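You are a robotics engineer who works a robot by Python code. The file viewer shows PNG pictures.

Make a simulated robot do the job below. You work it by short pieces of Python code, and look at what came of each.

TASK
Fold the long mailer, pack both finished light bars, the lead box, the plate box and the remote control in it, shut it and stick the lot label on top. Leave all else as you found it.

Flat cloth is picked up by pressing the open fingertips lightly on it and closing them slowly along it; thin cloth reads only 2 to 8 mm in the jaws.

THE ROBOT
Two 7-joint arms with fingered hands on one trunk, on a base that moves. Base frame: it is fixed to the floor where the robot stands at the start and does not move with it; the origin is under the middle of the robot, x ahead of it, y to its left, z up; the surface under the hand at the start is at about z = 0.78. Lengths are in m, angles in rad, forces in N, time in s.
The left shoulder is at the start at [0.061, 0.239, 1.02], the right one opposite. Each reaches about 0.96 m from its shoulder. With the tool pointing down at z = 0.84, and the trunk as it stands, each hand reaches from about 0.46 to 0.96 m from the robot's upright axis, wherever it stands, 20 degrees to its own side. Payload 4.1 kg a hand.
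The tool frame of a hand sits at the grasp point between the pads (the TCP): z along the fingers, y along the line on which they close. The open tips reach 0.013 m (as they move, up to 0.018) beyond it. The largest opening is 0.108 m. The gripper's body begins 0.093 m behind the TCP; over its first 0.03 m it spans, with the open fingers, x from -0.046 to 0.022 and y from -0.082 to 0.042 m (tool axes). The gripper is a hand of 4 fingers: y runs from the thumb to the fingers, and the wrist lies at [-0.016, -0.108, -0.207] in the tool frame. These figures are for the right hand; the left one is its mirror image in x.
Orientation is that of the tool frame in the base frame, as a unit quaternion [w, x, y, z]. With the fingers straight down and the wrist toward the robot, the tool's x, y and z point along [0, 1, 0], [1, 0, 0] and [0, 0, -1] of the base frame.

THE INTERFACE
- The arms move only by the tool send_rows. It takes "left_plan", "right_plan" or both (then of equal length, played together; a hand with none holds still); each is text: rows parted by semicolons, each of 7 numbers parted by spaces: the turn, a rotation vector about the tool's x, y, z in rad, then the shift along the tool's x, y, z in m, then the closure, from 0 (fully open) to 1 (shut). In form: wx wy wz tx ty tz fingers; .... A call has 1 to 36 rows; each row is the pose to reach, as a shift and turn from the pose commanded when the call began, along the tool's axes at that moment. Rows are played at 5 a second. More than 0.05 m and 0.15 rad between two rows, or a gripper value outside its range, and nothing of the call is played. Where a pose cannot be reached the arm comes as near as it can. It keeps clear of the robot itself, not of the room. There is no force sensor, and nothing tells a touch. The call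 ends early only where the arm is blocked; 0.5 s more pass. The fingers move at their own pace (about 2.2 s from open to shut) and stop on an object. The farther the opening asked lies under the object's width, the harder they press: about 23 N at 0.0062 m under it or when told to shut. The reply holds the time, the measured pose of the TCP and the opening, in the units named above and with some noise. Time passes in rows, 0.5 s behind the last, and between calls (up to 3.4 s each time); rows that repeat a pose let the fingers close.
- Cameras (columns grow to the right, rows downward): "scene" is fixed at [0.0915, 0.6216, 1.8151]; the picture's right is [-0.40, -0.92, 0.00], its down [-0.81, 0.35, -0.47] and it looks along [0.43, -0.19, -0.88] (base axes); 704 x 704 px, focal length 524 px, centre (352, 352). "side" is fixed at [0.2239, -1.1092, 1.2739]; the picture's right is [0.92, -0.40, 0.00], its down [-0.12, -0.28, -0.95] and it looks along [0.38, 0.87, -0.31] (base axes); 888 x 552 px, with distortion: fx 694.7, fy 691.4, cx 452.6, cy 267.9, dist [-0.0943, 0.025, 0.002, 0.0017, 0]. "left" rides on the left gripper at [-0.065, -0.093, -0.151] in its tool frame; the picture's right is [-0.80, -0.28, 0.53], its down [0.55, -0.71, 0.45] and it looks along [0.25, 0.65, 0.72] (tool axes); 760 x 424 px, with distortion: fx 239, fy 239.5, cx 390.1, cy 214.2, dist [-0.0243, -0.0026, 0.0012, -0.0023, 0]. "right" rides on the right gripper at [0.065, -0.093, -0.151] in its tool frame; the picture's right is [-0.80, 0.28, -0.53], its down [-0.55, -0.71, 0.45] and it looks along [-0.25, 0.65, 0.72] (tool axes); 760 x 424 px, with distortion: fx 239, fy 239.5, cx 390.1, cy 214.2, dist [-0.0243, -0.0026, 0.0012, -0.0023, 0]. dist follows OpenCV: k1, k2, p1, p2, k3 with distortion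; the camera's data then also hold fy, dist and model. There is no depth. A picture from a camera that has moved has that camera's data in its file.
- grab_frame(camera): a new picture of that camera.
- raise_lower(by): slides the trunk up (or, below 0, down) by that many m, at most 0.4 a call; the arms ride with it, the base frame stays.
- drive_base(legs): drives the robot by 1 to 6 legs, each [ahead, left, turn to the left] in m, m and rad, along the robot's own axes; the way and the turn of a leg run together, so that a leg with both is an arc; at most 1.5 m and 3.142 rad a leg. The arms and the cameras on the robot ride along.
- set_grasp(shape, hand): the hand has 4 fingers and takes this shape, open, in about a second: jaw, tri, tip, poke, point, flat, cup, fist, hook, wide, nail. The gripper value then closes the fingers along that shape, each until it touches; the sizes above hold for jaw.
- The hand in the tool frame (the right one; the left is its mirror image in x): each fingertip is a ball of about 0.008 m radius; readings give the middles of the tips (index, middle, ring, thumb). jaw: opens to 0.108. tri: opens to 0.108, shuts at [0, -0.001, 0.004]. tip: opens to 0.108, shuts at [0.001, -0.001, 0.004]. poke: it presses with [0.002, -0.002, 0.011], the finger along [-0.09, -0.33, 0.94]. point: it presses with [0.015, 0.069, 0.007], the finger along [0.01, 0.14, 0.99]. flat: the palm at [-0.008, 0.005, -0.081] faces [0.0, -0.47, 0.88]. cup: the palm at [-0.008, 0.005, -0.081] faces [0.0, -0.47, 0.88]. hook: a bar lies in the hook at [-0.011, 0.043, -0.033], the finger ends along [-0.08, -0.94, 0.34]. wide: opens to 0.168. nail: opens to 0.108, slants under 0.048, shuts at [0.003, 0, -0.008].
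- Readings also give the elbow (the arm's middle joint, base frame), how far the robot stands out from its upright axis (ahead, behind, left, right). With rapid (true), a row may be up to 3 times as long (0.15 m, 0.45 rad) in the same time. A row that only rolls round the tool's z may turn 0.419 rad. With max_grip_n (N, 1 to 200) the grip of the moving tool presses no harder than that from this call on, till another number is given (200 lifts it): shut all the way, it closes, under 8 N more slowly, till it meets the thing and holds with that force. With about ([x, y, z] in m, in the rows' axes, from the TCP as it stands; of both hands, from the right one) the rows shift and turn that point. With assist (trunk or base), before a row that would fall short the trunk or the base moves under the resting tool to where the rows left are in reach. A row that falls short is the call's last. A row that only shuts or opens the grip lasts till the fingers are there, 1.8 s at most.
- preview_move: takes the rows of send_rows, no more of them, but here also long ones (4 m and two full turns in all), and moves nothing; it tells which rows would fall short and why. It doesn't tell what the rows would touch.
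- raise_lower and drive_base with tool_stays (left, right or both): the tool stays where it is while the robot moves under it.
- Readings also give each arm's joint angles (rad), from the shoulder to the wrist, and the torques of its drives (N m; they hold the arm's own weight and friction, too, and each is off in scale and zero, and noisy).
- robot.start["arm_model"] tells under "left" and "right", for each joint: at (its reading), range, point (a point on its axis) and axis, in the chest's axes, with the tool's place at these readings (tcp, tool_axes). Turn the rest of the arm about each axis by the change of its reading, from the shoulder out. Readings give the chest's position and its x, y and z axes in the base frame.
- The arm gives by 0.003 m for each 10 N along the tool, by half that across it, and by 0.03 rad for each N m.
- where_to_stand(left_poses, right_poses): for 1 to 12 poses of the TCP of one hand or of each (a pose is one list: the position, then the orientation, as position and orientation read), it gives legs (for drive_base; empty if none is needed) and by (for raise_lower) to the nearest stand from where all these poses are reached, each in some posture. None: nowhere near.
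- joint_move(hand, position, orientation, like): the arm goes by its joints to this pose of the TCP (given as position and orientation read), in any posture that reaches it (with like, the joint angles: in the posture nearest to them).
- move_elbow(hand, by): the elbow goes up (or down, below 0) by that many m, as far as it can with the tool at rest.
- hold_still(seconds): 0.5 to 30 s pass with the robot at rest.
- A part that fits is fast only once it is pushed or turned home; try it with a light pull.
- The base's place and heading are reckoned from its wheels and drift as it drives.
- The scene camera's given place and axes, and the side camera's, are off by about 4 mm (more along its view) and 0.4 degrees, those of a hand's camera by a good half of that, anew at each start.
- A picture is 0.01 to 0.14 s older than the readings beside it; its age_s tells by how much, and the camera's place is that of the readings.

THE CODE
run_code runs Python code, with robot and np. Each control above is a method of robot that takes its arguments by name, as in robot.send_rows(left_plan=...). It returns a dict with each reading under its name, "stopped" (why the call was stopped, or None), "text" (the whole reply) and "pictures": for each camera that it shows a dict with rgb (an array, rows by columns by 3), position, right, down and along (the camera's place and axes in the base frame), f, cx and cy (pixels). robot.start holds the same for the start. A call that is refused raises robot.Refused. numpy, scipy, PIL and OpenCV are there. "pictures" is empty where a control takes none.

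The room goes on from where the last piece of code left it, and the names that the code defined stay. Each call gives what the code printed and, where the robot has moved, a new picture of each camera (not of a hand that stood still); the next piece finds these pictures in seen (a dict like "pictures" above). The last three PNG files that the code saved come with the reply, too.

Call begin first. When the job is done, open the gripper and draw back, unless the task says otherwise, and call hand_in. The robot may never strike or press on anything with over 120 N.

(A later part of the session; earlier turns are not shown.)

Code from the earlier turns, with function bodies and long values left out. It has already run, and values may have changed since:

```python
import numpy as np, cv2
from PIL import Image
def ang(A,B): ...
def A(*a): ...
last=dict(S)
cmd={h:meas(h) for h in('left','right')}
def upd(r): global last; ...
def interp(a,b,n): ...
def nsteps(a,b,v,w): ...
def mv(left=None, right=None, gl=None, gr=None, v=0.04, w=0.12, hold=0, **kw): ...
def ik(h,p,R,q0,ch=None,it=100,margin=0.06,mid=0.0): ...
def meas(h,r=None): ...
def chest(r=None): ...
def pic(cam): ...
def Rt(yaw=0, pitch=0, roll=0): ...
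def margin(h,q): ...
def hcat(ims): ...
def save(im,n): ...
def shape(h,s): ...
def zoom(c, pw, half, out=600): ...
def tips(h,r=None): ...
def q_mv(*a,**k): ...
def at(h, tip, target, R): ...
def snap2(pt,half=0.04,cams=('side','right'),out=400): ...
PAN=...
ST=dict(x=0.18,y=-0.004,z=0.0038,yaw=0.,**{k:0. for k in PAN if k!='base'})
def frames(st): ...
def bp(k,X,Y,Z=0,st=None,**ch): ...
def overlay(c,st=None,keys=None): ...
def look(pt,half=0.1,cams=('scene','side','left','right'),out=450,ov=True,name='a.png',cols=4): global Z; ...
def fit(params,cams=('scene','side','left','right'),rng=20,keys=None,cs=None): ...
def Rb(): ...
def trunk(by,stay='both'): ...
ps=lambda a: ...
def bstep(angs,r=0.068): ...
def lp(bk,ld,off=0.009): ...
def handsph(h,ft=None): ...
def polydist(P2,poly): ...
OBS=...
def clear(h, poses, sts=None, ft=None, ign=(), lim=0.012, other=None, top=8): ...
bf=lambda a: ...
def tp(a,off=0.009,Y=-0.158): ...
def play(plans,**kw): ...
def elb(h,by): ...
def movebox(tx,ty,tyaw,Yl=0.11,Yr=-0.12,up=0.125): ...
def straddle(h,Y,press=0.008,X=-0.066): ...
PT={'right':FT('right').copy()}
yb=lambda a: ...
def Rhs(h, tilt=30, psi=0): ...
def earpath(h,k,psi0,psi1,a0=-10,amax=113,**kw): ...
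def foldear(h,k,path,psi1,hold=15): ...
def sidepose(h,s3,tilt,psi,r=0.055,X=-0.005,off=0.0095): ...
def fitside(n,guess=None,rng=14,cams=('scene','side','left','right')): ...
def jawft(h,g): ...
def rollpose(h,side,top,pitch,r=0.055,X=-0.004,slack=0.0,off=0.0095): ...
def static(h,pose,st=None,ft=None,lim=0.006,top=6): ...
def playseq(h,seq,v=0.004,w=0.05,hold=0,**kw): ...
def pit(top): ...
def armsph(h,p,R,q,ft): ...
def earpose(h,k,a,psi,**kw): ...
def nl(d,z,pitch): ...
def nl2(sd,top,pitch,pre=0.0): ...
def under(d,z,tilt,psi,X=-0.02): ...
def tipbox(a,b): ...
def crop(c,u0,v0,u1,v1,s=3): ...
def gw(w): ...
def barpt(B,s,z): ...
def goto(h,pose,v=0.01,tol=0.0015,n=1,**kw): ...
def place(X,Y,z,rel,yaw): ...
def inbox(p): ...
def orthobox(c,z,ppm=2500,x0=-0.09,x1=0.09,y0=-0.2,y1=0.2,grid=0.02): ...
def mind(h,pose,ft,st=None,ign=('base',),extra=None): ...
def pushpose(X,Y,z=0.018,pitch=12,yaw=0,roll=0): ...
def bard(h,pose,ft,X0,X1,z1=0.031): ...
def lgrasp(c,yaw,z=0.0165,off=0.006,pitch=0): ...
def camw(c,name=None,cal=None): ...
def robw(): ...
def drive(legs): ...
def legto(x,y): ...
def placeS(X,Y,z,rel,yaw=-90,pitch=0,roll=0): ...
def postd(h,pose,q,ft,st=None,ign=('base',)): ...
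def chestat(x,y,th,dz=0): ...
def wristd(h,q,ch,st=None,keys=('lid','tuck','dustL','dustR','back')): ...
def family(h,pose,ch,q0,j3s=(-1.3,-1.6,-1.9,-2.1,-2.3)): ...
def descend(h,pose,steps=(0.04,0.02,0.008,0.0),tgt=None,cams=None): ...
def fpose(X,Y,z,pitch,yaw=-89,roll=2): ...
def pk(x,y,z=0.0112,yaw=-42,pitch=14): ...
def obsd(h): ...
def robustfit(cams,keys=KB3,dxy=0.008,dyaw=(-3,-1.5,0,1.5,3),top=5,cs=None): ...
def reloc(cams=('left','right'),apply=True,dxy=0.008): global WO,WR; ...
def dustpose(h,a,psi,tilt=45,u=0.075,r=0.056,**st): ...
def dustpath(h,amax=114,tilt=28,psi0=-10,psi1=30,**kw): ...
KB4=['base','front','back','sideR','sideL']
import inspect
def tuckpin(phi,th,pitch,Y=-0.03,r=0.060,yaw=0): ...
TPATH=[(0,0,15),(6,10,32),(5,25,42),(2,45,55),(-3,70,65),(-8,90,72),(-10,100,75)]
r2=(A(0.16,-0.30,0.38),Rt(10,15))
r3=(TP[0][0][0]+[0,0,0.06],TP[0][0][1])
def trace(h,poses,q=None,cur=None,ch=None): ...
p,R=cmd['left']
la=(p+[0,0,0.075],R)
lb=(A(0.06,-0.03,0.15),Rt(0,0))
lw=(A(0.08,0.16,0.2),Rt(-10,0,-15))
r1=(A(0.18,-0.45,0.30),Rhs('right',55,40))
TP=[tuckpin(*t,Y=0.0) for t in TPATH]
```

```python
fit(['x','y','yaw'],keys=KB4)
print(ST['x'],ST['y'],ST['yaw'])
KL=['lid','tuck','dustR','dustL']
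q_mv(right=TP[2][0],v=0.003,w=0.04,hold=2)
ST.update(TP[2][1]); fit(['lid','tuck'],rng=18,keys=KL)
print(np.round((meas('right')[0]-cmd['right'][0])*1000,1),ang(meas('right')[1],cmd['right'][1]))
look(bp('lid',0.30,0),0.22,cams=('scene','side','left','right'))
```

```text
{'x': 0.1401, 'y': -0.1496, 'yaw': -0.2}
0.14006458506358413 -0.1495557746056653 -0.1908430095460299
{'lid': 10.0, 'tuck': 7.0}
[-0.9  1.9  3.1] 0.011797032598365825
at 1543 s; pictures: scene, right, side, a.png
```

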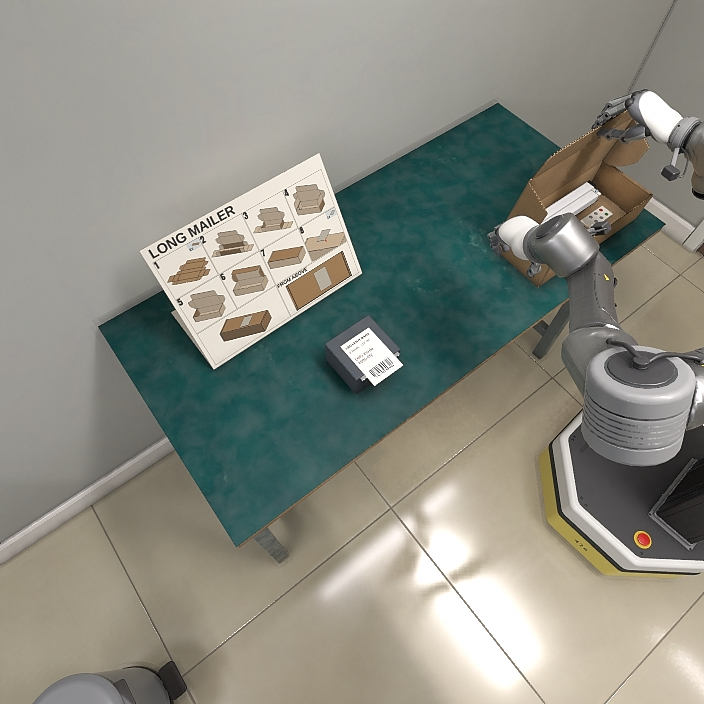

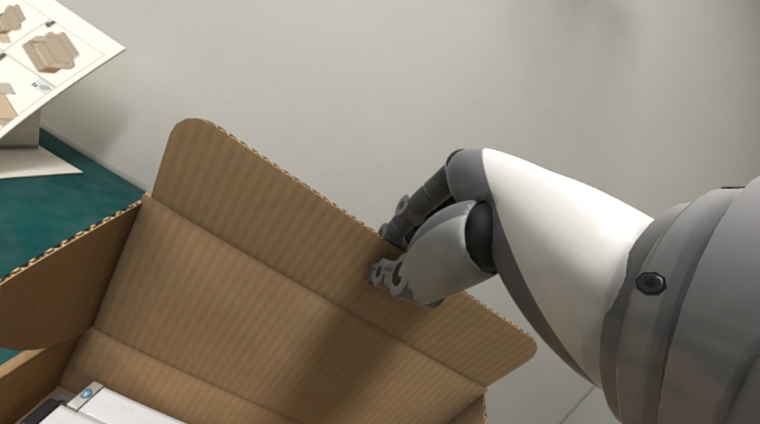

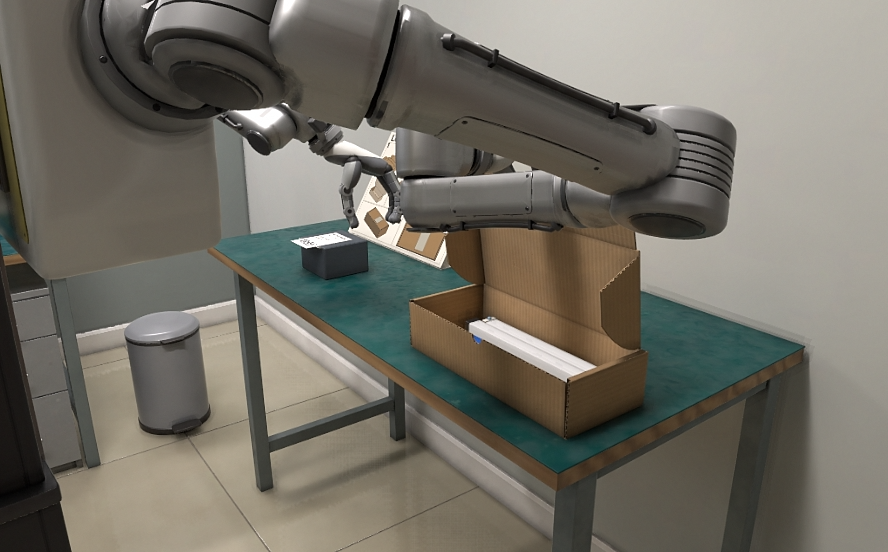

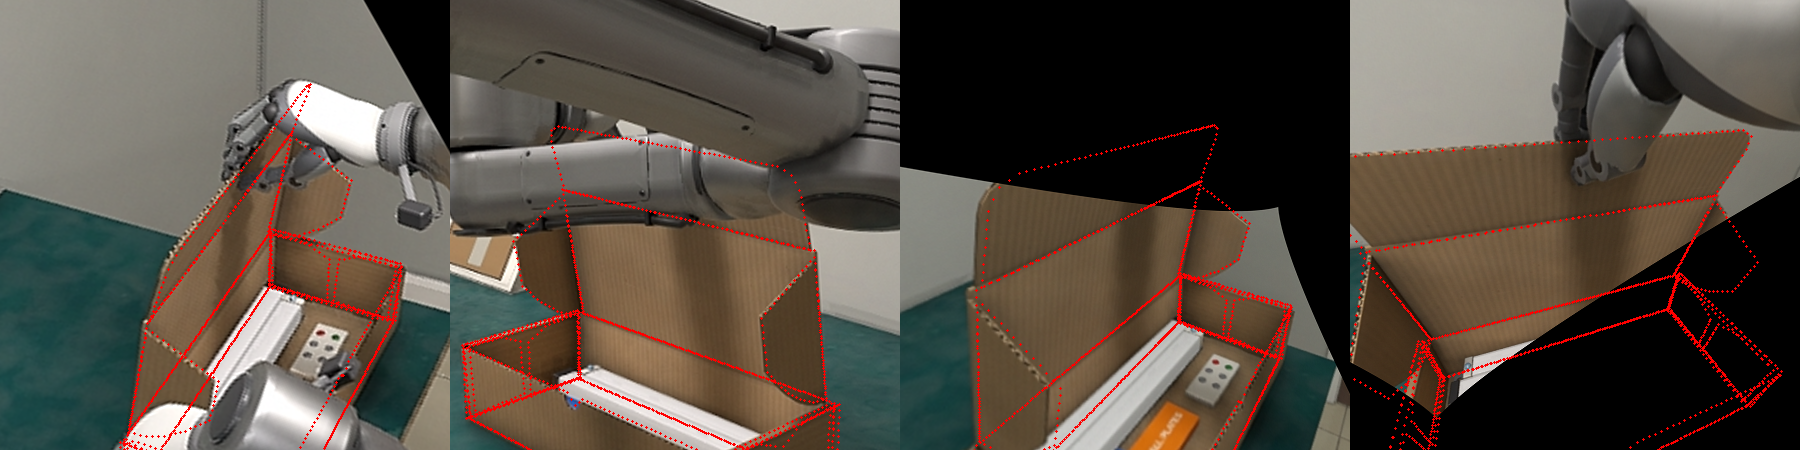

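```python
cs=[pic(c) for c in ('scene','side','left','right')]
fit(['x','y','yaw'],keys=KB4,cs=cs)
fit(['lid'],rng=8,keys=['lid','dustR','dustL'],cs=cs)
fit(['tuck'],rng=15,keys=KL,cs=cs)
print(np.round(tips('right'),4), last['right_finger_gap'])
print([k for k in last.keys()])
print(last['right_joint torques'] if 'right_joint torques' in last else '')
Zs=[zoom(cs[2],bp('lid',0.25,0.1),0.16,700),zoom(cs[3],bp('lid',0.30,0.05),0.16,700)]
save(hcat([z['rgb'] for z in Zs]+[overlay(Zs[0])]),'a.png')
```

```text
{'x': 0.1375, 'y': -0.1483, 'yaw': -0.9}
{'lid': 9.0}
{'tuck': 8.0}
[[ 0.184  -0.1412  0.2929]
 [ 0.1838 -0.1581  0.2927]
 [ 0.1817 -0.1772  0.2968]
 [ 0.1715 -0.1482  0.2838]] 0.0
['stopped', 'text', 'time_s', 'left_position', 'left_orientation', 'left_finger_gap', 'left_shape', 'left_fingertips', 'left_joint angles', 'left_joint torques', 'left_elbow', 'right_position', 'right_orientation', 'right_finger_gap', 'right_shape', 'right_fingertips', 'right_joint angles', 'right_joint torques', 'right_elbow', "right joints allow a turn about the tool's z of", 'trunk travel left (down, up)', 'robot x, y, heading', 'stands out', 'chest position', 'chest axes', 'pictures']
[15.41, 3.49, 8.18, 2.61, -1.14, -0.01, 0.18]
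at 1543 s; pictures: none, as the robot has not moved
```

```python
save(hcat([z['rgb'] for z in Zs]+[overlay(Zs[0])]),'b.png')
```

```text
at 1543 s; pictures: none, as the robot has not moved
```

```python
import os
print(os.getcwd(), [(f,os.path.getsize(f),Image.open(f).size) for f in os.listdir('.') if f.endswith('.png')][:10])
save(hcat([Zs[0]['rgb'],Zs[1]['rgb']]),'c.png')
```

```text
/workdir/runs/start0 [('start_scene.png', 666316, (704, 704)), ('start_side.png', 613934, (888, 552)), ('a.png', 722737, (2100, 700)), ('c.png', 729659, (760, 848)), ('start_right.png', 385507, (760, 424)), ('start_left.png', 391776, (760, 424)), ('b.png', 722737, (2100, 700))]
at 1543 s; pictures: c.png
```

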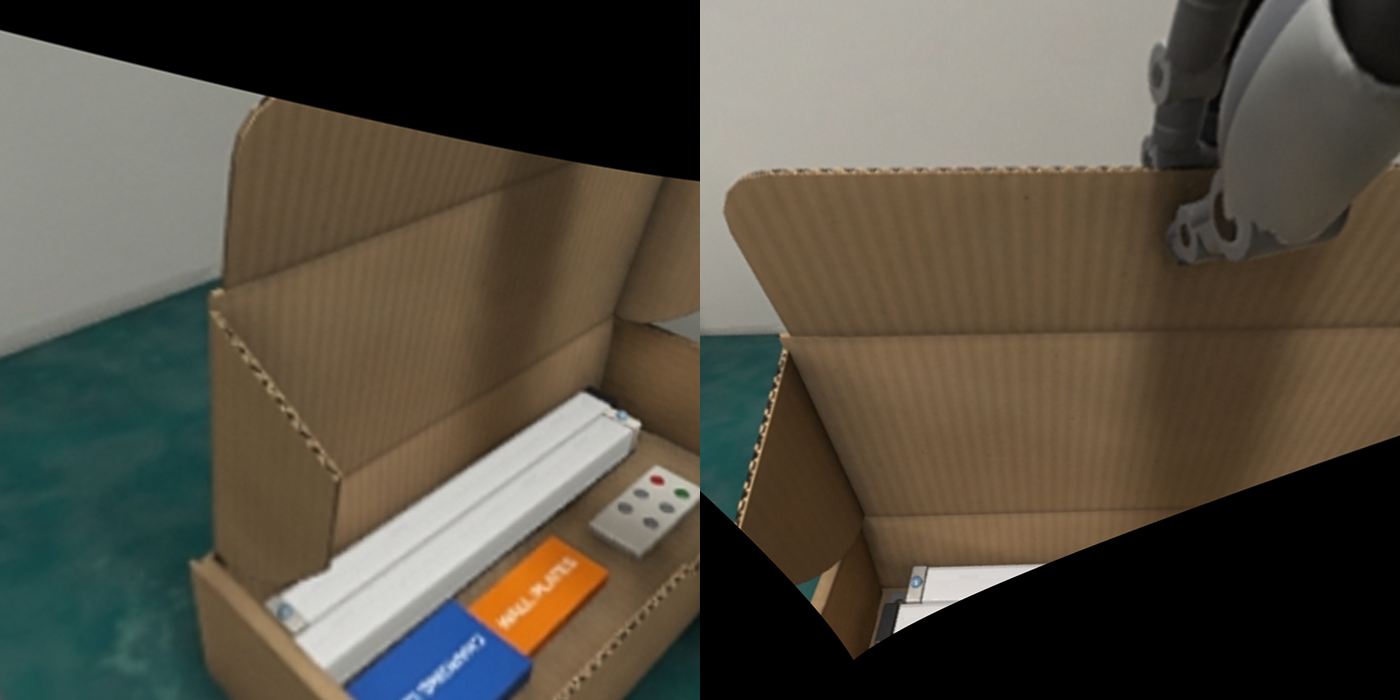

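```python
def tstep(phi,th,pitch,dz=0,v=0.002):
    pose,st=tuckpin(phi,th,pitch,Y=0.0,yaw=0)
    pose=(A(pose[0][0],cmd['right'][0][1],pose[0][2]+dz),pose[1])
    q_mv(right=pose,v=v,w=0.04,hold=2)
    cs=[pic(c) for c in ('scene','side','left','right')]
    fit(['lid'],rng=14,keys=['lid','dustR','dustL'],cs=cs)
    ST['tuck']=0.5*(ST['tuck']+th); fit(['tuck'],rng=25,keys=KL,cs=cs)
    print(np.round(cmd['right'][0],4),np.round((meas('right')[0]-cmd['right'][0])*1000,1),round(ang(meas('right')[1],cmd['right'][1]),3),last['right_joint torques'],np.round(tips('right')[[0,3]][:,[0,2]],4).tolist())
    return cs
cs=tstep(5,25,44,dz=-0.004)
cs=tstep(3,35,50,dz=-0.004)
look(bp('lid',0.30,0),0.22,cams=('scene','side','left','right'))
```

```text
{'lid': 9.0}
{'tuck': 9.5}
[ 0.1713 -0.1515  0.2847] [-1.1  1.7  6.1] 0.014 [14.36, 3.68, 6.81, 2.28, 0.27, 0.08, 0.13] [[0.178, 0.2922], [0.1659, 0.2826]]
{'lid': 10.0}
{'tuck': 15.2}
[ 0.1695 -0.1515  0.2805] [-2.8  1.3  7.6] 0.008 [11.58, 2.45, 4.95, 1.64, 1.86, 0.54, -0.07] [[0.1752, 0.2913], [0.164, 0.2808]]
at 1547 s; pictures: scene, right, side, a.png
```

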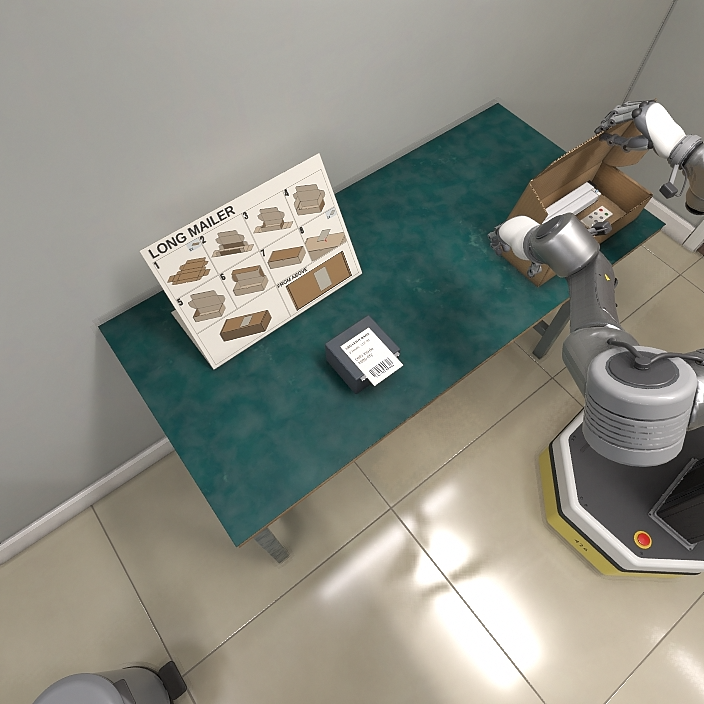

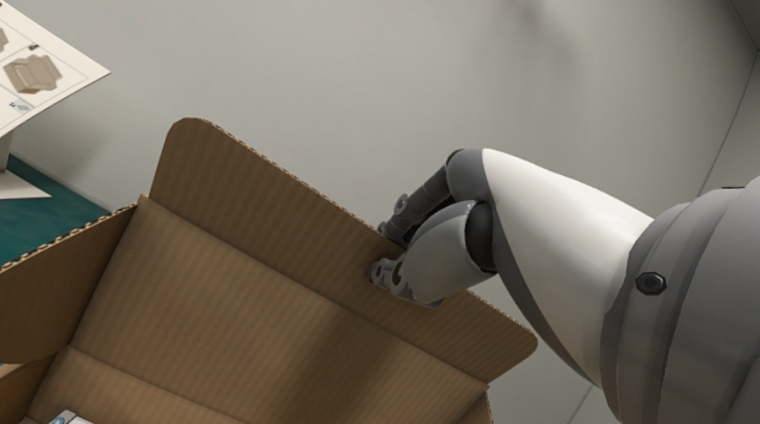

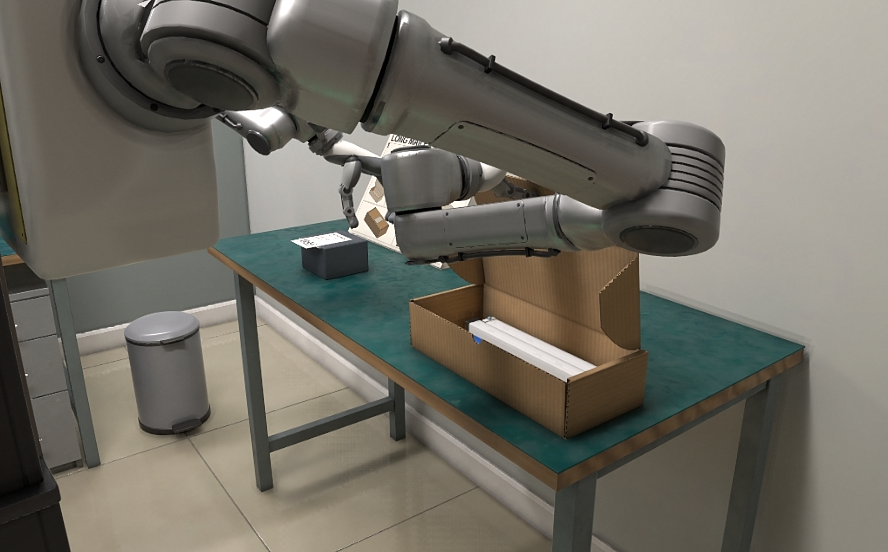

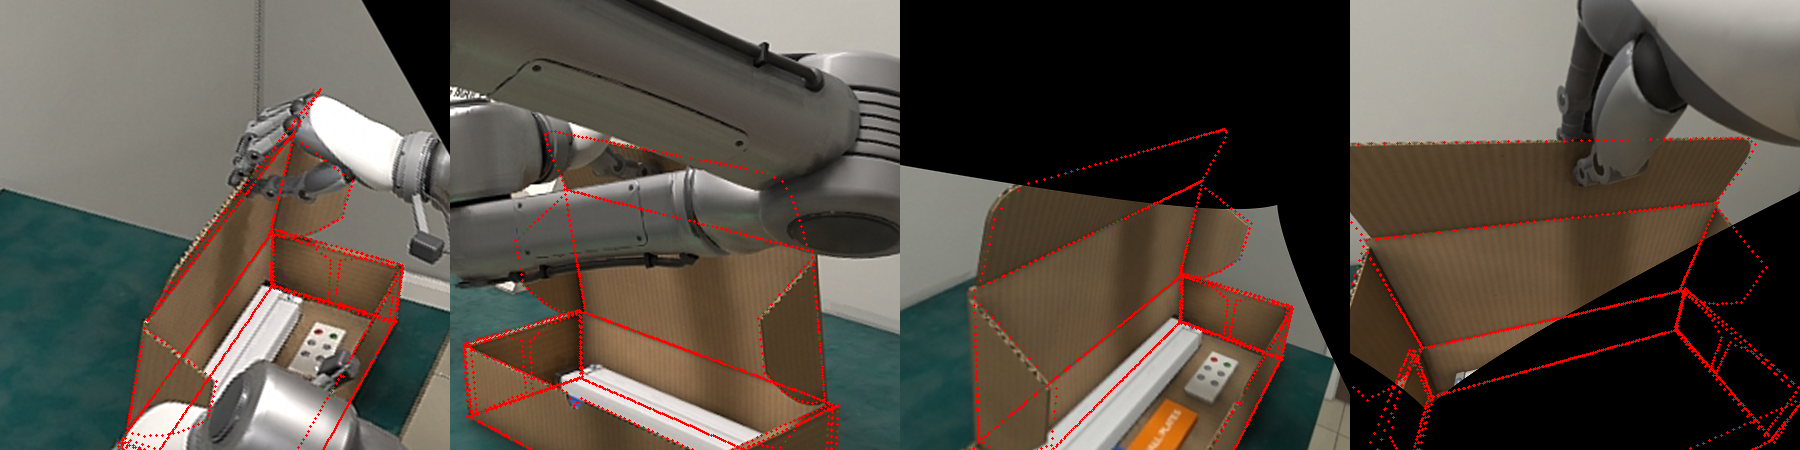

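```python
cs=tstep(3,45,56,dz=-0.004)
if ST['tuck']>24:
    cs=tstep(0,60,62,dz=-0.003,v=0.003)
look(bp('lid',0.30,0),0.22,cams=('scene','side','left','right'))
```

```text
{'lid': 9.0}
{'tuck': 24.1}
[ 0.1617 -0.1515  0.2735] [-4.   2.1  8.5] 0.01 [10.06, 3.05, 3.05, 0.8, 3.43, 0.6, -0.06] [[0.1666, 0.286], [0.1565, 0.2769]]
{'lid': 5.0}
{'tuck': 41.1}
[ 0.162  -0.1515  0.2647] [-3.9  2.8  8.3] 0.013 [9.08, 3.01, 3.12, 1.86, 3.72, 1.01, -0.07] [[0.1672, 0.2797], [0.158, 0.2688]]
at 1550 s; pictures: scene, right, side, a.png
```

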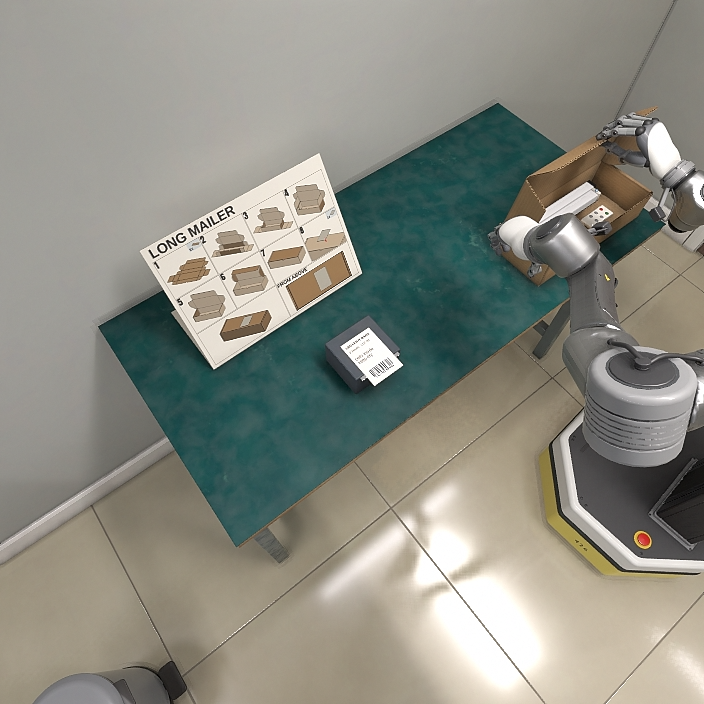

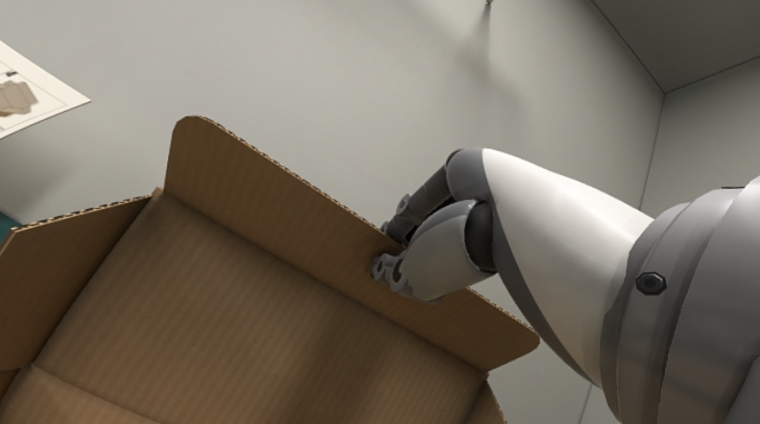

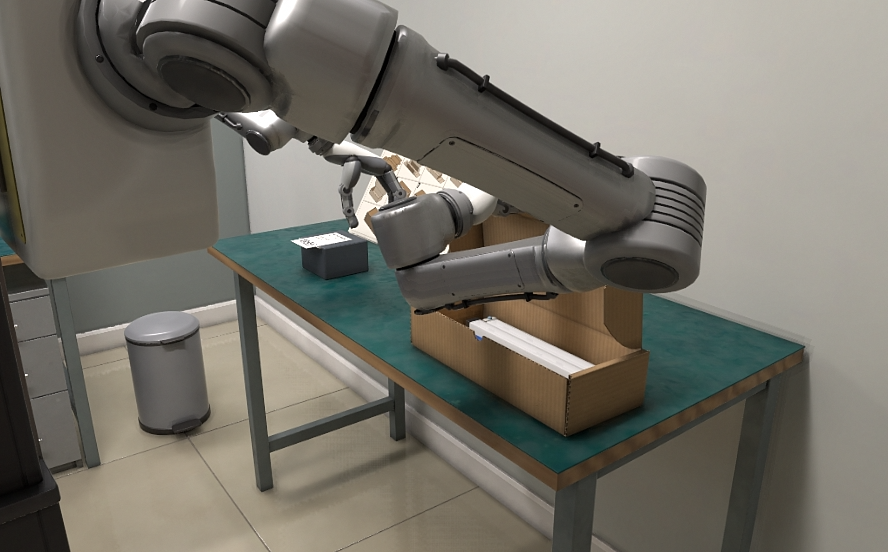

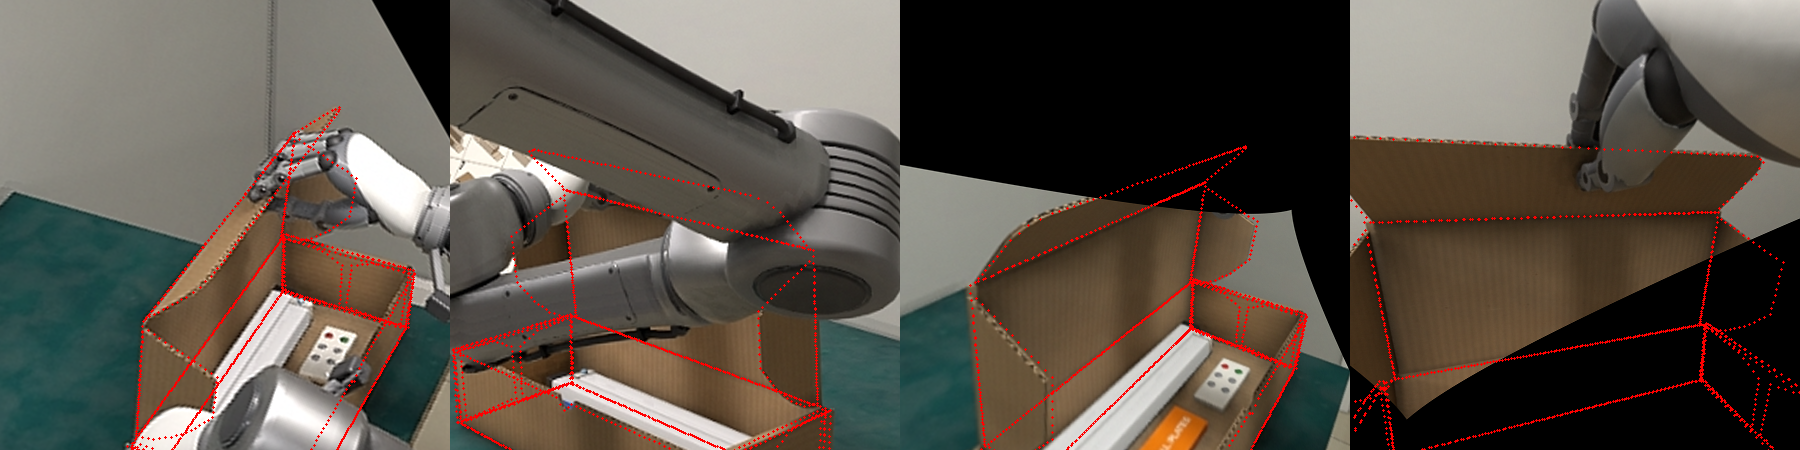

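```python
rest=[tuckpin(-1,75,68,Y=0),tuckpin(-3,92,73,Y=0),tuckpin(-4,105,76,Y=0)]
clear('right',[p for p,_ in rest],[s for _,s in rest],ft=jawft('right',0.95),lim=0.05,ign=('tuck',))
trace('right',[p for p,_ in rest])
cs=tstep(-1,75,68,dz=-0.003,v=0.003)
cs=tstep(-3,90,72,dz=-0.003,v=0.003)
fit(['x','y','yaw'],keys=KB4,cs=cs)
look(bp('lid',0.30,0),0.22,cams=('scene','side','left','right'))
```

```text
right margin 0.19 | middle_tip-lid 42@0; index_tip-lid 42@0; wB-front 43@2; thumb_tip-lid 44@0; ring_tip-lid 46@0
[ 0.159 -0.149  0.254] [ 0.95  0.59 -1.7   1.83 -0.86 -1.8   1.95] 0.0 0.0 0.21
[ 0.161 -0.149  0.239] [ 0.93  0.56 -1.74  1.72 -0.95 -1.81  2.01] 0.0 0.0 0.2
[ 0.165 -0.149  0.226] [ 0.92  0.53 -1.75  1.64 -0.99 -1.82  2.06] 0.0 0.0 0.19
{'lid': 1.0}
{'tuck': 66.0}
[ 0.1587 -0.1515  0.2513] [-1.9  1.5  5.5] 0.016 [10.8, 3.13, 4.8, 2.1, 2.36, 0.18, -0.03] [[0.1647, 0.2638], [0.1572, 0.2526]]
{'lid': -2.0}
{'tuck': 86.0}
[ 0.1615 -0.1515  0.2377] [-2.5  1.1  4.9] 0.011 [11.4, 1.71, 5.1, 2.62, 1.82, 0.84, -0.06] [[0.1652, 0.2497], [0.1593, 0.2376]]
{'x': 0.1398, 'y': -0.1481, 'yaw': -0.7}
at 1554 s; pictures: scene, right, side, a.png
```

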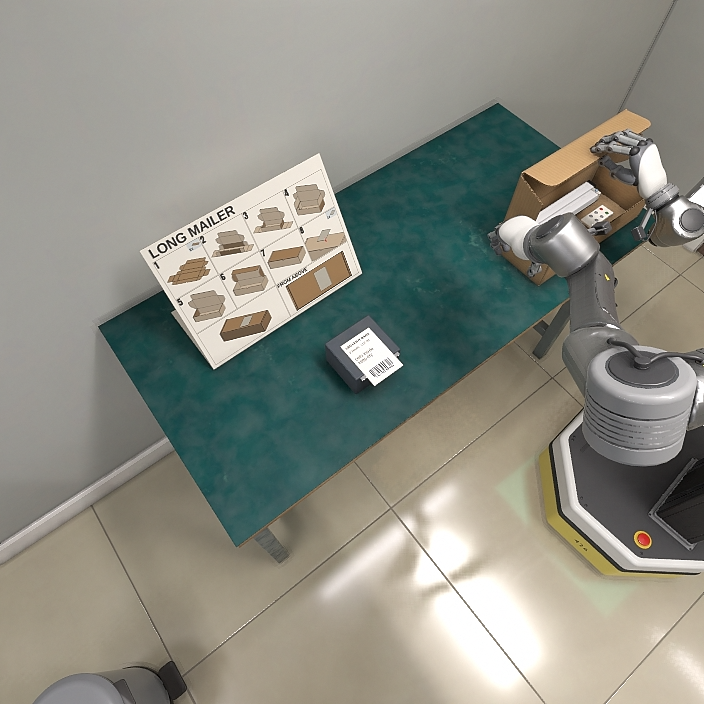

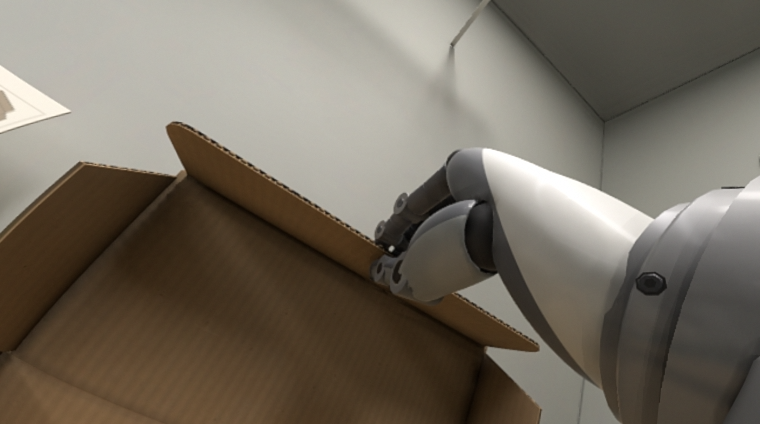

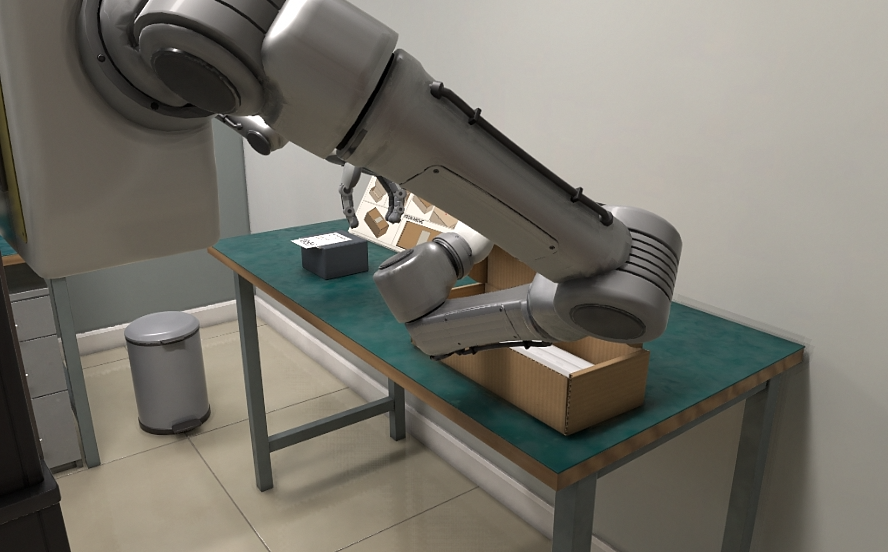

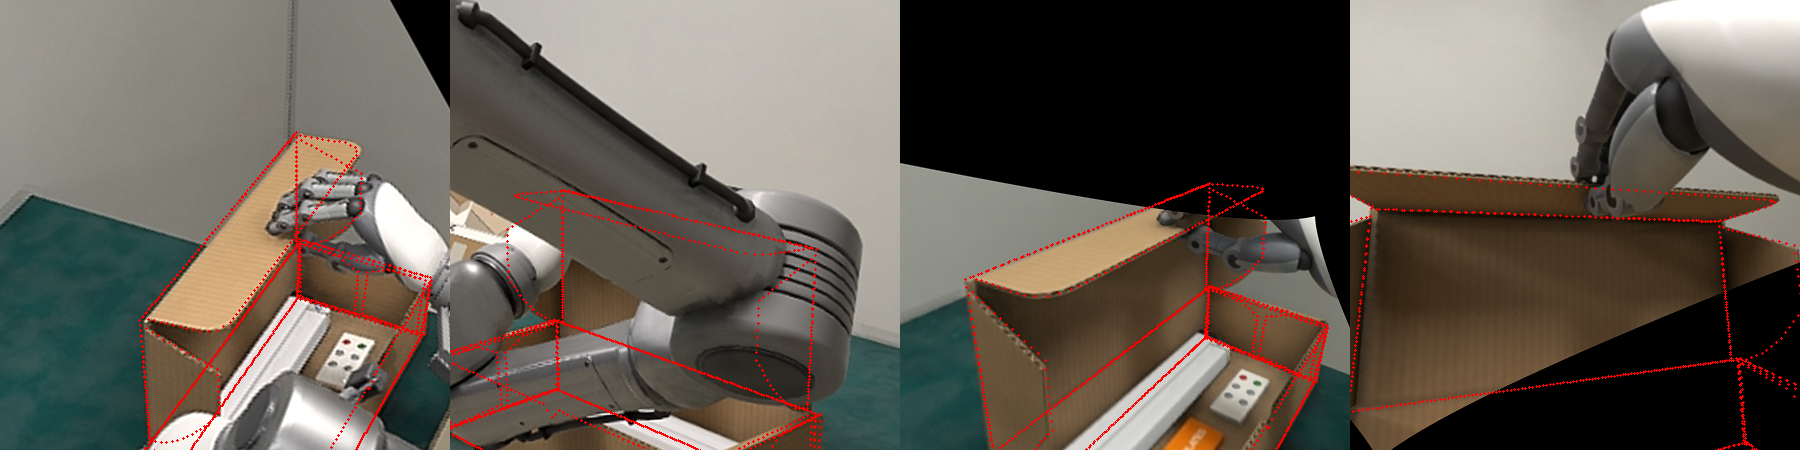

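```python
cs=tstep(-2,102,75,dz=-0.003,v=0.003)
upd(robot.hold_still(seconds=7))
print(last['right_joint torques'],np.round((meas('right')[0]-cmd['right'][0])*1000,1))
cs=tstep(0,76,70,dz=0,v=0.005)
q_mv(gr=0.6,hold=5)
p,R=cmd['right']
q_mv(right=(p-R[:,2]*0.06,R),v=0.01,hold=3)
cs=[pic(c) for c in ('scene','side','left','right')]
fit(['x','y','yaw'],keys=KB4,cs=cs); fit(['lid'],rng=8,keys=['lid','dustR','dustL'],cs=cs); fit(['tuck'],rng=15,keys=KL,cs=cs)
look(bp('lid',0.30,0),0.22,cams=('scene','side','left','right'))
```

```text
{'lid': -1.0}
{'tuck': 95.0}
[ 0.1617 -0.1515  0.2243] [-1.8  1.9  5.6] 0.018 [9.86, 2.55, 3.78, 2.38, 2.87, 0.98, -0.17] [[0.1654, 0.2365], [0.1622, 0.2232]]
[10.37, 2.6, 3.95, 2.92, 2.46, 0.8, -0.09] [-3.   1.2  5.7]
{'lid': 1.0}
{'tuck': 68.5}
[ 0.1578 -0.1515  0.2523] [-1.3  2.   1.1] 0.009 [14.73, 2.97, 7.86, 4.2, -0.89, -0.97, -0.06] [[0.1643, 0.2605], [0.1561, 0.2481]]
{'x': 0.1383, 'y': -0.1486, 'yaw': -0.7}
{'lid': 0.0}
{'tuck': 73.5}
at 1569 s; pictures: scene, right, side, a.png
```

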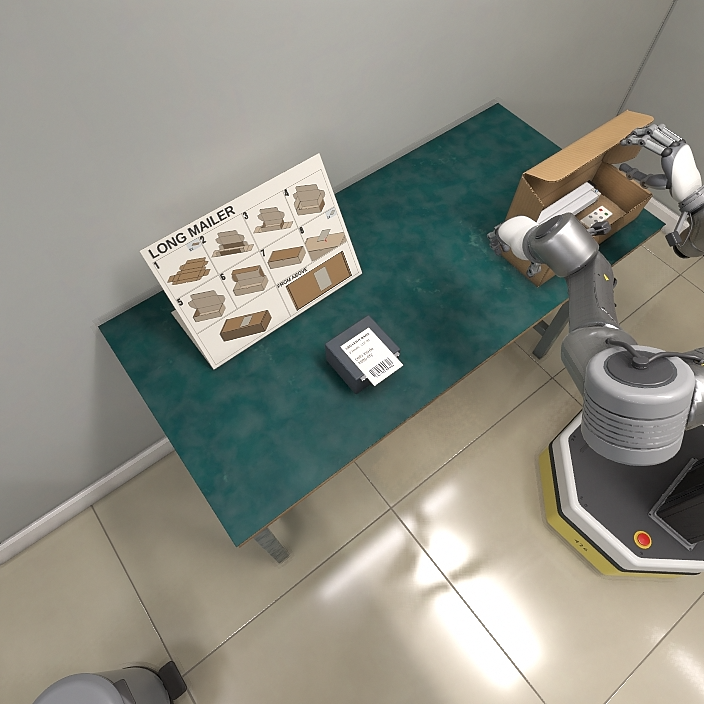

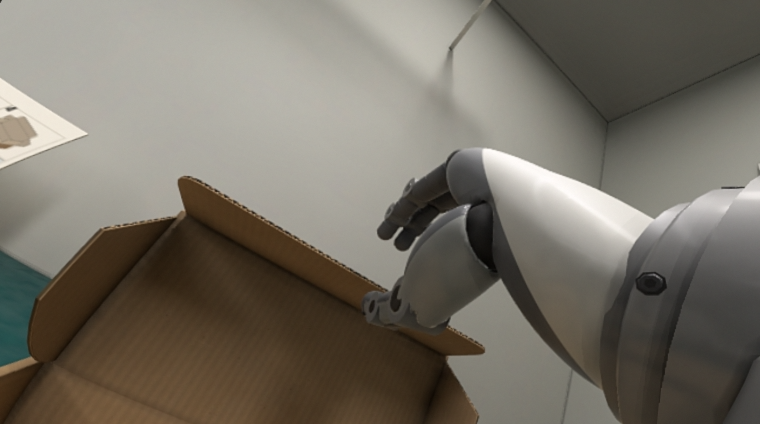

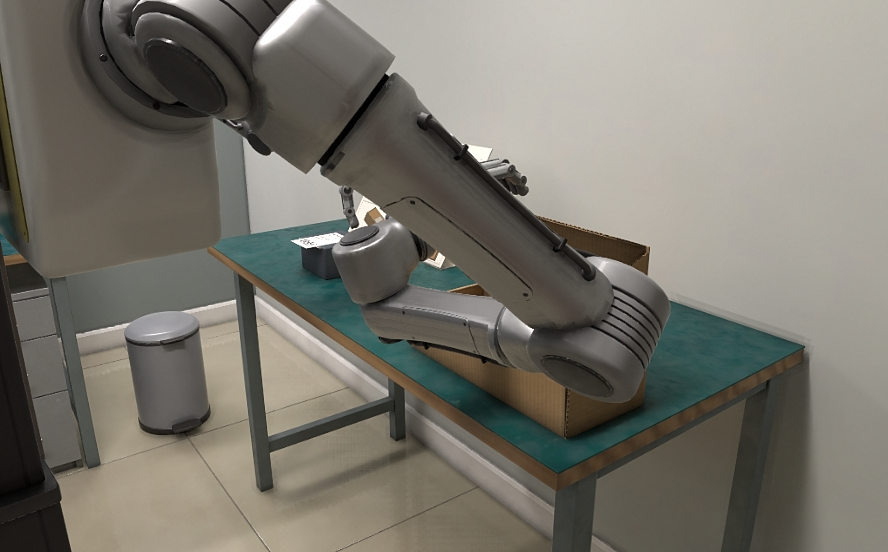

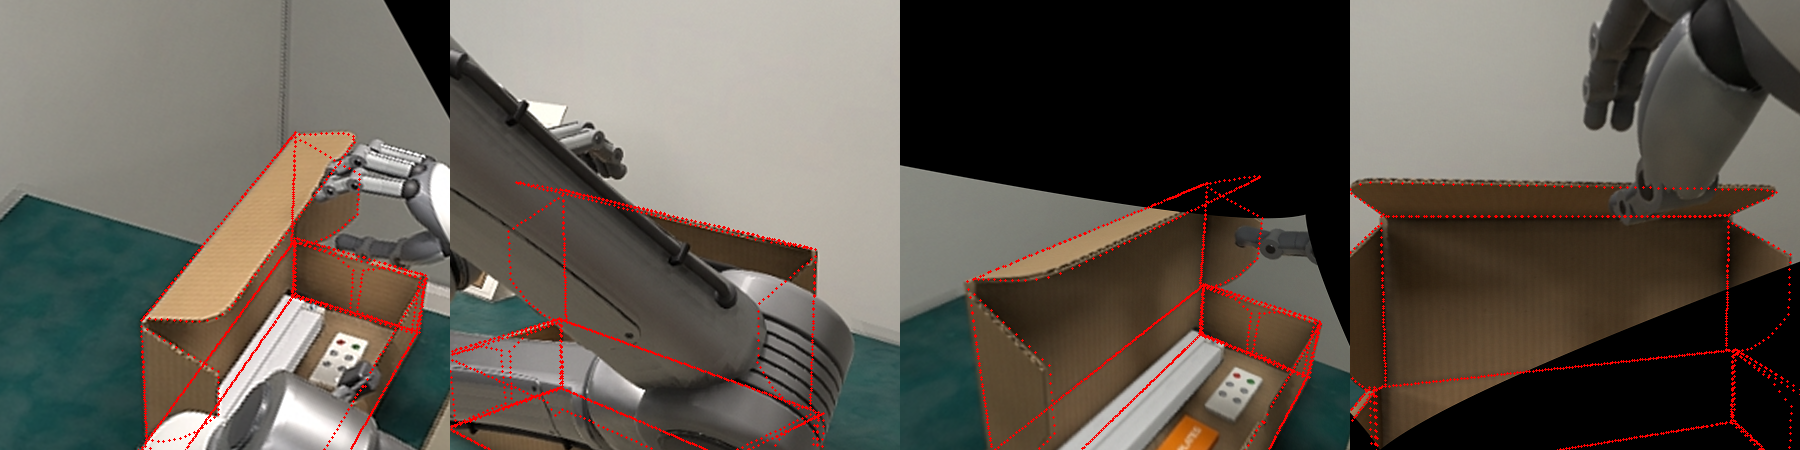

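```python
print(chest()[0], robw(), last['trunk travel left (down, up)'])
```

```text
[-0.4564 -0.1352  0.5035] (array([-0.4624, -0.1381,  0.    ]), np.float64(0.07586100918427344)) [-0.788, 0.152]
at 1569 s; pictures: none, as the robot has not moved
```

```python
def poseA(phi,u,R,Y=0.02,n=-0.0105): return at('left',PT['left'][0],bp('lid',0.159+u,Y,n,lid=phi),R)
def poseB(phi,th,r,R,Y=-0.01,n=-0.0105): return at('right',PT['right'][0],bp('tuck',0.309+r,Y,n,lid=phi,tuck=th),R)
def evalp(h,pose,st,q0):
    q,e,a=ik(h,*pose,np.array(q0),it=40,mid=0.02,margin=0.03)
    if e>0.002 or a>0.02: return None
    F=frames({**ST,**st}); n,c,r=armsph(h,*pose,q,PT[h]); best=(9,None)
    keep=np.array([x not in('index_tip',) for x in n]); idx=np.array([x=='index' for x in n])
    for k in ('lid','tuck','front','back','dustL','dustR','rimL','rimR','sideL','sideR'):
        l=(c-F[k][1])@F[k][0]; d=np.hypot(polydist(l[:,:2],PAN[k][3]),l[:,2]+0.001)-r-0.001
        d=np.where(idx,d*3,d); d[~keep]=9; j=np.argmin(d)
        if d[j]<best[0]: best=(d[j],n[j]+'-'+k)
    for k,(lo,hi) in OBS.items():
        d=np.linalg.norm(np.maximum(0,np.maximum(lo-c,c-hi)),axis=1)-r; j=np.argmin(d)
        if d[j]<best[0]: best=(d[j],n[j]+'-'+k)
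    return q,best,(n,c,r)
qL=np.array(last['left_joint angles']); qR=np.array([1.1,0.7,-1.5,2.1,0.2,-1.5,1.8])
import itertools
for phi,u in ((0,0.128),(45,0.128),(45,0.055),(62,0.055),(90,0.13)):
    res=[]
    for yaw,pit,rol in itertools.product((-45,-30,-15,0,15),(-25,-10,5),(-15,-30,-45)):
        r_=evalp('left',poseA(phi,u,Rt(yaw,pit,rol)),dict(lid=phi,tuck=95),qL)
        if r_: res.append((round(r_[1][0]*1000),r_[1][1],round(margin('left',r_[0]),2),(yaw,pit,rol)))
    res=[x for x in res if x[2]>0.1]; res.sort(key=lambda x:-x[0]); print('A',phi,u,res[:9])
print(np.round(Rt(0,0,-30)[:,2],2))
```

```text
A 0 0.128 [(16, 'thumb-tuck', np.float64(0.75), (-45, -25, -15)), (16, 'thumb-tuck', np.float64(0.85), (-30, -25, -15)), (16, 'thumb-tuck', np.float64(0.9), (-15, -25, -15)), (15, 'thumb-tuck', np.float64(0.56), (-45, -25, -30)), (13, 'thumb-tuck', np.float64(0.82), (-30, -25, -30)), (13, 'thumb-tuck', np.float64(0.98), (-15, -25, -30)), (13, 'ring-lid', np.float64(0.91), (0, -25, -15)), (12, 'thumb-tuck', np.float64(0.34), (-45, -25, -45)), (11, 'thumb-tuck', np.float64(0.97), (-30, -10, -15))]
A 45 0.128 [(26, 'index-lid', np.float64(0.74), (-15, -25, -15)), (25, 'index-lid', np.float64(0.82), (-30, -25, -15)), (25, 'index-lid', np.float64(0.86), (-30, -25, -30)), (24, 'index-lid', np.float64(0.96), (-45, -25, -30)), (24, 'ring-lid', np.float64(0.76), (-45, -25, -45)), (24, 'thumb-lid', np.float64(0.7), (-45, -10, -15)), (24, 'thumb-lid', np.float64(0.62), (-30, -10, -15)), (24, 'thumb-tuck', np.float64(0.57), (-15, -10, -15)), (23, 'thumb-lid', np.float64(0.83), (-45, -10, -30))]
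A 45 0.055 [(25, 'index-lid', np.float64(0.87), (-30, -25, -15)), (25, 'index-lid', np.float64(0.91), (-30, -25, -30)), (24, 'index-lid', np.float64(0.76), (-45, -25, -30)), (24, 'ring-lid', np.float64(0.58), (-45, -25, -45)), (23, 'thumb-lid', np.float64(0.91), (-15, -25, -15)), (22, 'index-lid', np.float64(0.82), (-45, -25, -15)), (21, 'ring-lid', np.float64(0.99), (-15, -25, -30)), (21, 'thumb-lid', np.float64(0.93), (0, -25, -15)), (20, 'thumb-lid', np.float64(0.94), (-45, -10, -30))]
A 62 0.055 [(25, 'index-lid', np.float64(0.85), (-30, -10, -15)), (24, 'index-lid', np.float64(0.92), (-45, -10, -15)), (24, 'index-lid', np.float64(0.97), (-45, -10, -30)), (24, 'thumb-lid', np.float64(0.79), (-15, -10, -15)), (23, 'ring-lid', np.float64(0.92), (-30, -10, -30)), (23, 'thumb-lid', np.float64(0.75), (0, -10, -15)), (22, 'index-lid', np.float64(0.92), (-15, -25, -15)), (22, 'index-lid', np.float64(0.91), (0, -25, -15)), (21, 'index-lid', np.float64(0.88), (-30, -25, -15))]
A 90 0.13 [(23, 'index-lid', np.float64(0.6), (-45, 5, -15)), (23, 'index-lid', np.float64(0.55), (-30, 5, -15)), (23, 'index-lid', np.float64(0.51), (-15, 5, -15)), (23, 'index-lid', np.float64(0.5), (0, 5, -15)), (23, 'index-lid', np.float64(0.49), (15, 5, -15)), (18, 'index-lid', np.float64(0.66), (-45, -10, -15)), (18, 'index-lid', np.float64(0.6), (-30, -10, -15)), (18, 'index-lid', np.float64(0.56), (-15, -10, -15)), (18, 'index-lid', np.float64(0.53), (0, -10, -15))]
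[ 0.   -0.5  -0.87]
at 1569 s; pictures: none, as the robot has not moved
```

```python
def RA(phi): return Rt(-30,np.interp(phi,[0,45,62,90],[-25,-25,-15,0]),np.interp(phi,[0,62,90],[-25,-25,-15]))
for phi,th,u in ((0,80,0.128),(0,95,0.128),(25,97,0.128),(45,100,0.128),(45,100,0.055),(62,107,0.055)):
    st=dict(lid=phi,tuck=th); a_=evalp('left',poseA(phi,u,RA(phi),Y=0.025),st,qL); res=[]
    for yaw,pit,rol in itertools.product((0,15,30),(5,20,35,50),(0,15,30)):
        r_=evalp('right',poseB(phi,th,0.058,Rt(yaw,pit,rol)),st,qR)
        if r_:
            (n1,c1,r1_),(n2,c2,r2_)=a_[2],r_[2]; dd=np.linalg.norm(c1[:,None]-c2,axis=2)-r1_[:,None]-r2_; i,j=np.unravel_index(dd.argmin(),dd.shape)
            res.append((round(r_[1][0]*1000),r_[1][1],round(dd.min()*1000),n1[i]+'/'+n2[j],round(float(margin('right',r_[0])),2),(yaw,pit,rol)))
    res=[x for x in res if x[4]>0.1]; res.sort(key=lambda x:-min(x[0]*2,x[2])); print('B',phi,th,u,a_[1]); [print('   ',x) for x in res[:7]]
```

```text
B 0 80 0.128 (np.float64(0.014055228545836122), 'thumb-tuck')
    (27, 'index-tuck', 55, 'thumb/index', 0.31, (0, 20, 0))
    (27, 'index-tuck', 54, 'thumb/index', 0.29, (15, 20, 0))
    (26, 'thumb-tuck', 53, 'thumb/index', 0.31, (30, 20, 0))
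    (25, 'index-tuck', 50, 'thumb/index', 0.34, (15, 5, 15))
    (25, 'ring-tuck', 57, 'thumb/index', 0.31, (15, 20, 15))
    (24, 'ring-tuck', 55, 'thumb/index', 0.31, (0, 5, 15))
    (24, 'thumb-tuck', 59, 'thumb/index', 0.28, (0, 35, 0))
B 0 95 0.128 (np.float64(0.014326618952795082), 'thumb-tuck')
    (27, 'index-tuck', 60, 'thumb/index', 0.29, (0, 35, 0))
    (27, 'index-tuck', 61, 'thumb/index', 0.33, (15, 35, 0))
    (25, 'index-tuck', 54, 'thumb/index', 0.32, (0, 20, 0))
    (25, 'index-tuck', 53, 'thumb/index', 0.3, (15, 20, 0))
    (25, 'index-tuck', 52, 'thumb/middle', 0.32, (30, 20, 0))
    (24, 'ring-tuck', 60, 'thumb/index', 0.29, (0, 20, 15))
    (24, 'thumb-tuck', 64, 'thumb/index', 0.25, (0, 50, 0))
B 25 97 0.128 (np.float64(0.02239741370175253), 'thumb-tuck')
    (26, 'index-tuck', 66, 'index_tip/index_tip', 0.14, (0, 50, 0))
    (26, 'index-tuck', 66, 'index_tip/index_tip', 0.41, (15, 50, 0))
    (24, 'ring-tuck', 66, 'index_tip/index_tip', 0.43, (0, 50, 15))
    (23, 'index-tuck', 64, 'index_tip/index', 0.28, (15, 35, 0))
    (23, 'index-tuck', 62, 'thumb/middle', 0.31, (30, 35, 0))
    (23, 'ring-tuck', 66, 'index_tip/index_tip', 0.44, (30, 50, 0))
    (22, 'index-tuck', 64, 'thumb/index', 0.17, (0, 35, 0))
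B 45 100 0.128 (np.float64(0.025140655159633946), 'index-lid')
    (20, 'index-tuck', 61, 'index_tip/index', 0.13, (0, 50, 0))
    (20, 'index-tuck', 63, 'index_tip/index', 0.45, (0, 50, 15))
    (20, 'index-tuck', 62, 'index_tip/index', 0.47, (15, 50, 0))
    (17, 'ring-tuck', 62, 'index_tip/index', 0.52, (30, 50, 0))
    (15, 'index-tuck', 56, 'index_tip/index', 0.34, (15, 35, 0))
    (14, 'index-tuck', 55, 'index_tip/index', 0.16, (0, 35, 0))
    (14, 'index-tuck', 58, 'index_tip/index', 0.36, (0, 35, 15))
B 45 100 0.055 (np.float64(0.025140655159633853), 'index-lid')
    (20, 'index-tuck', 104, 'thumb/index', 0.13, (0, 50, 0))
    (20, 'index-tuck', 105, 'thumb/index', 0.45, (0, 50, 15))
    (20, 'index-tuck', 105, 'thumb/index', 0.47, (15, 50, 0))
    (17, 'ring-tuck', 105, 'thumb/index', 0.52, (30, 50, 0))
    (15, 'index-tuck', 99, 'thumb/middle', 0.34, (15, 35, 0))
    (14, 'index-tuck', 100, 'thumb/index', 0.16, (0, 35, 0))
    (14, 'index-tuck', 102, 'thumb/index', 0.36, (0, 35, 15))
B 62 107 0.055 (np.float64(0.023915137235563648), 'index-lid')
    (10, 'index-tuck', 101, 'index_tip/index', 0.18, (0, 50, 0))
    (9, 'ring-tuck', 101, 'index_tip/index_tip', 0.48, (0, 50, 15))
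    (9, 'ring-tuck', 101, 'index_tip/index', 0.5, (15, 50, 0))
    (2, 'middle-tuck', 91, 'thumb/index', 0.23, (0, 35, 0))
    (-2, 'ring-tuck', 100, 'thumb/middle', 0.65, (30, 50, 0))
    (-3, 'ring-tuck', 97, 'thumb/index', 0.49, (0, 35, 15))
    (-3, 'ring-tuck', 101, 'index_tip/index_tip', 0.52, (0, 50, 30))
at 1569 s; pictures: none, as the robot has not moved
```

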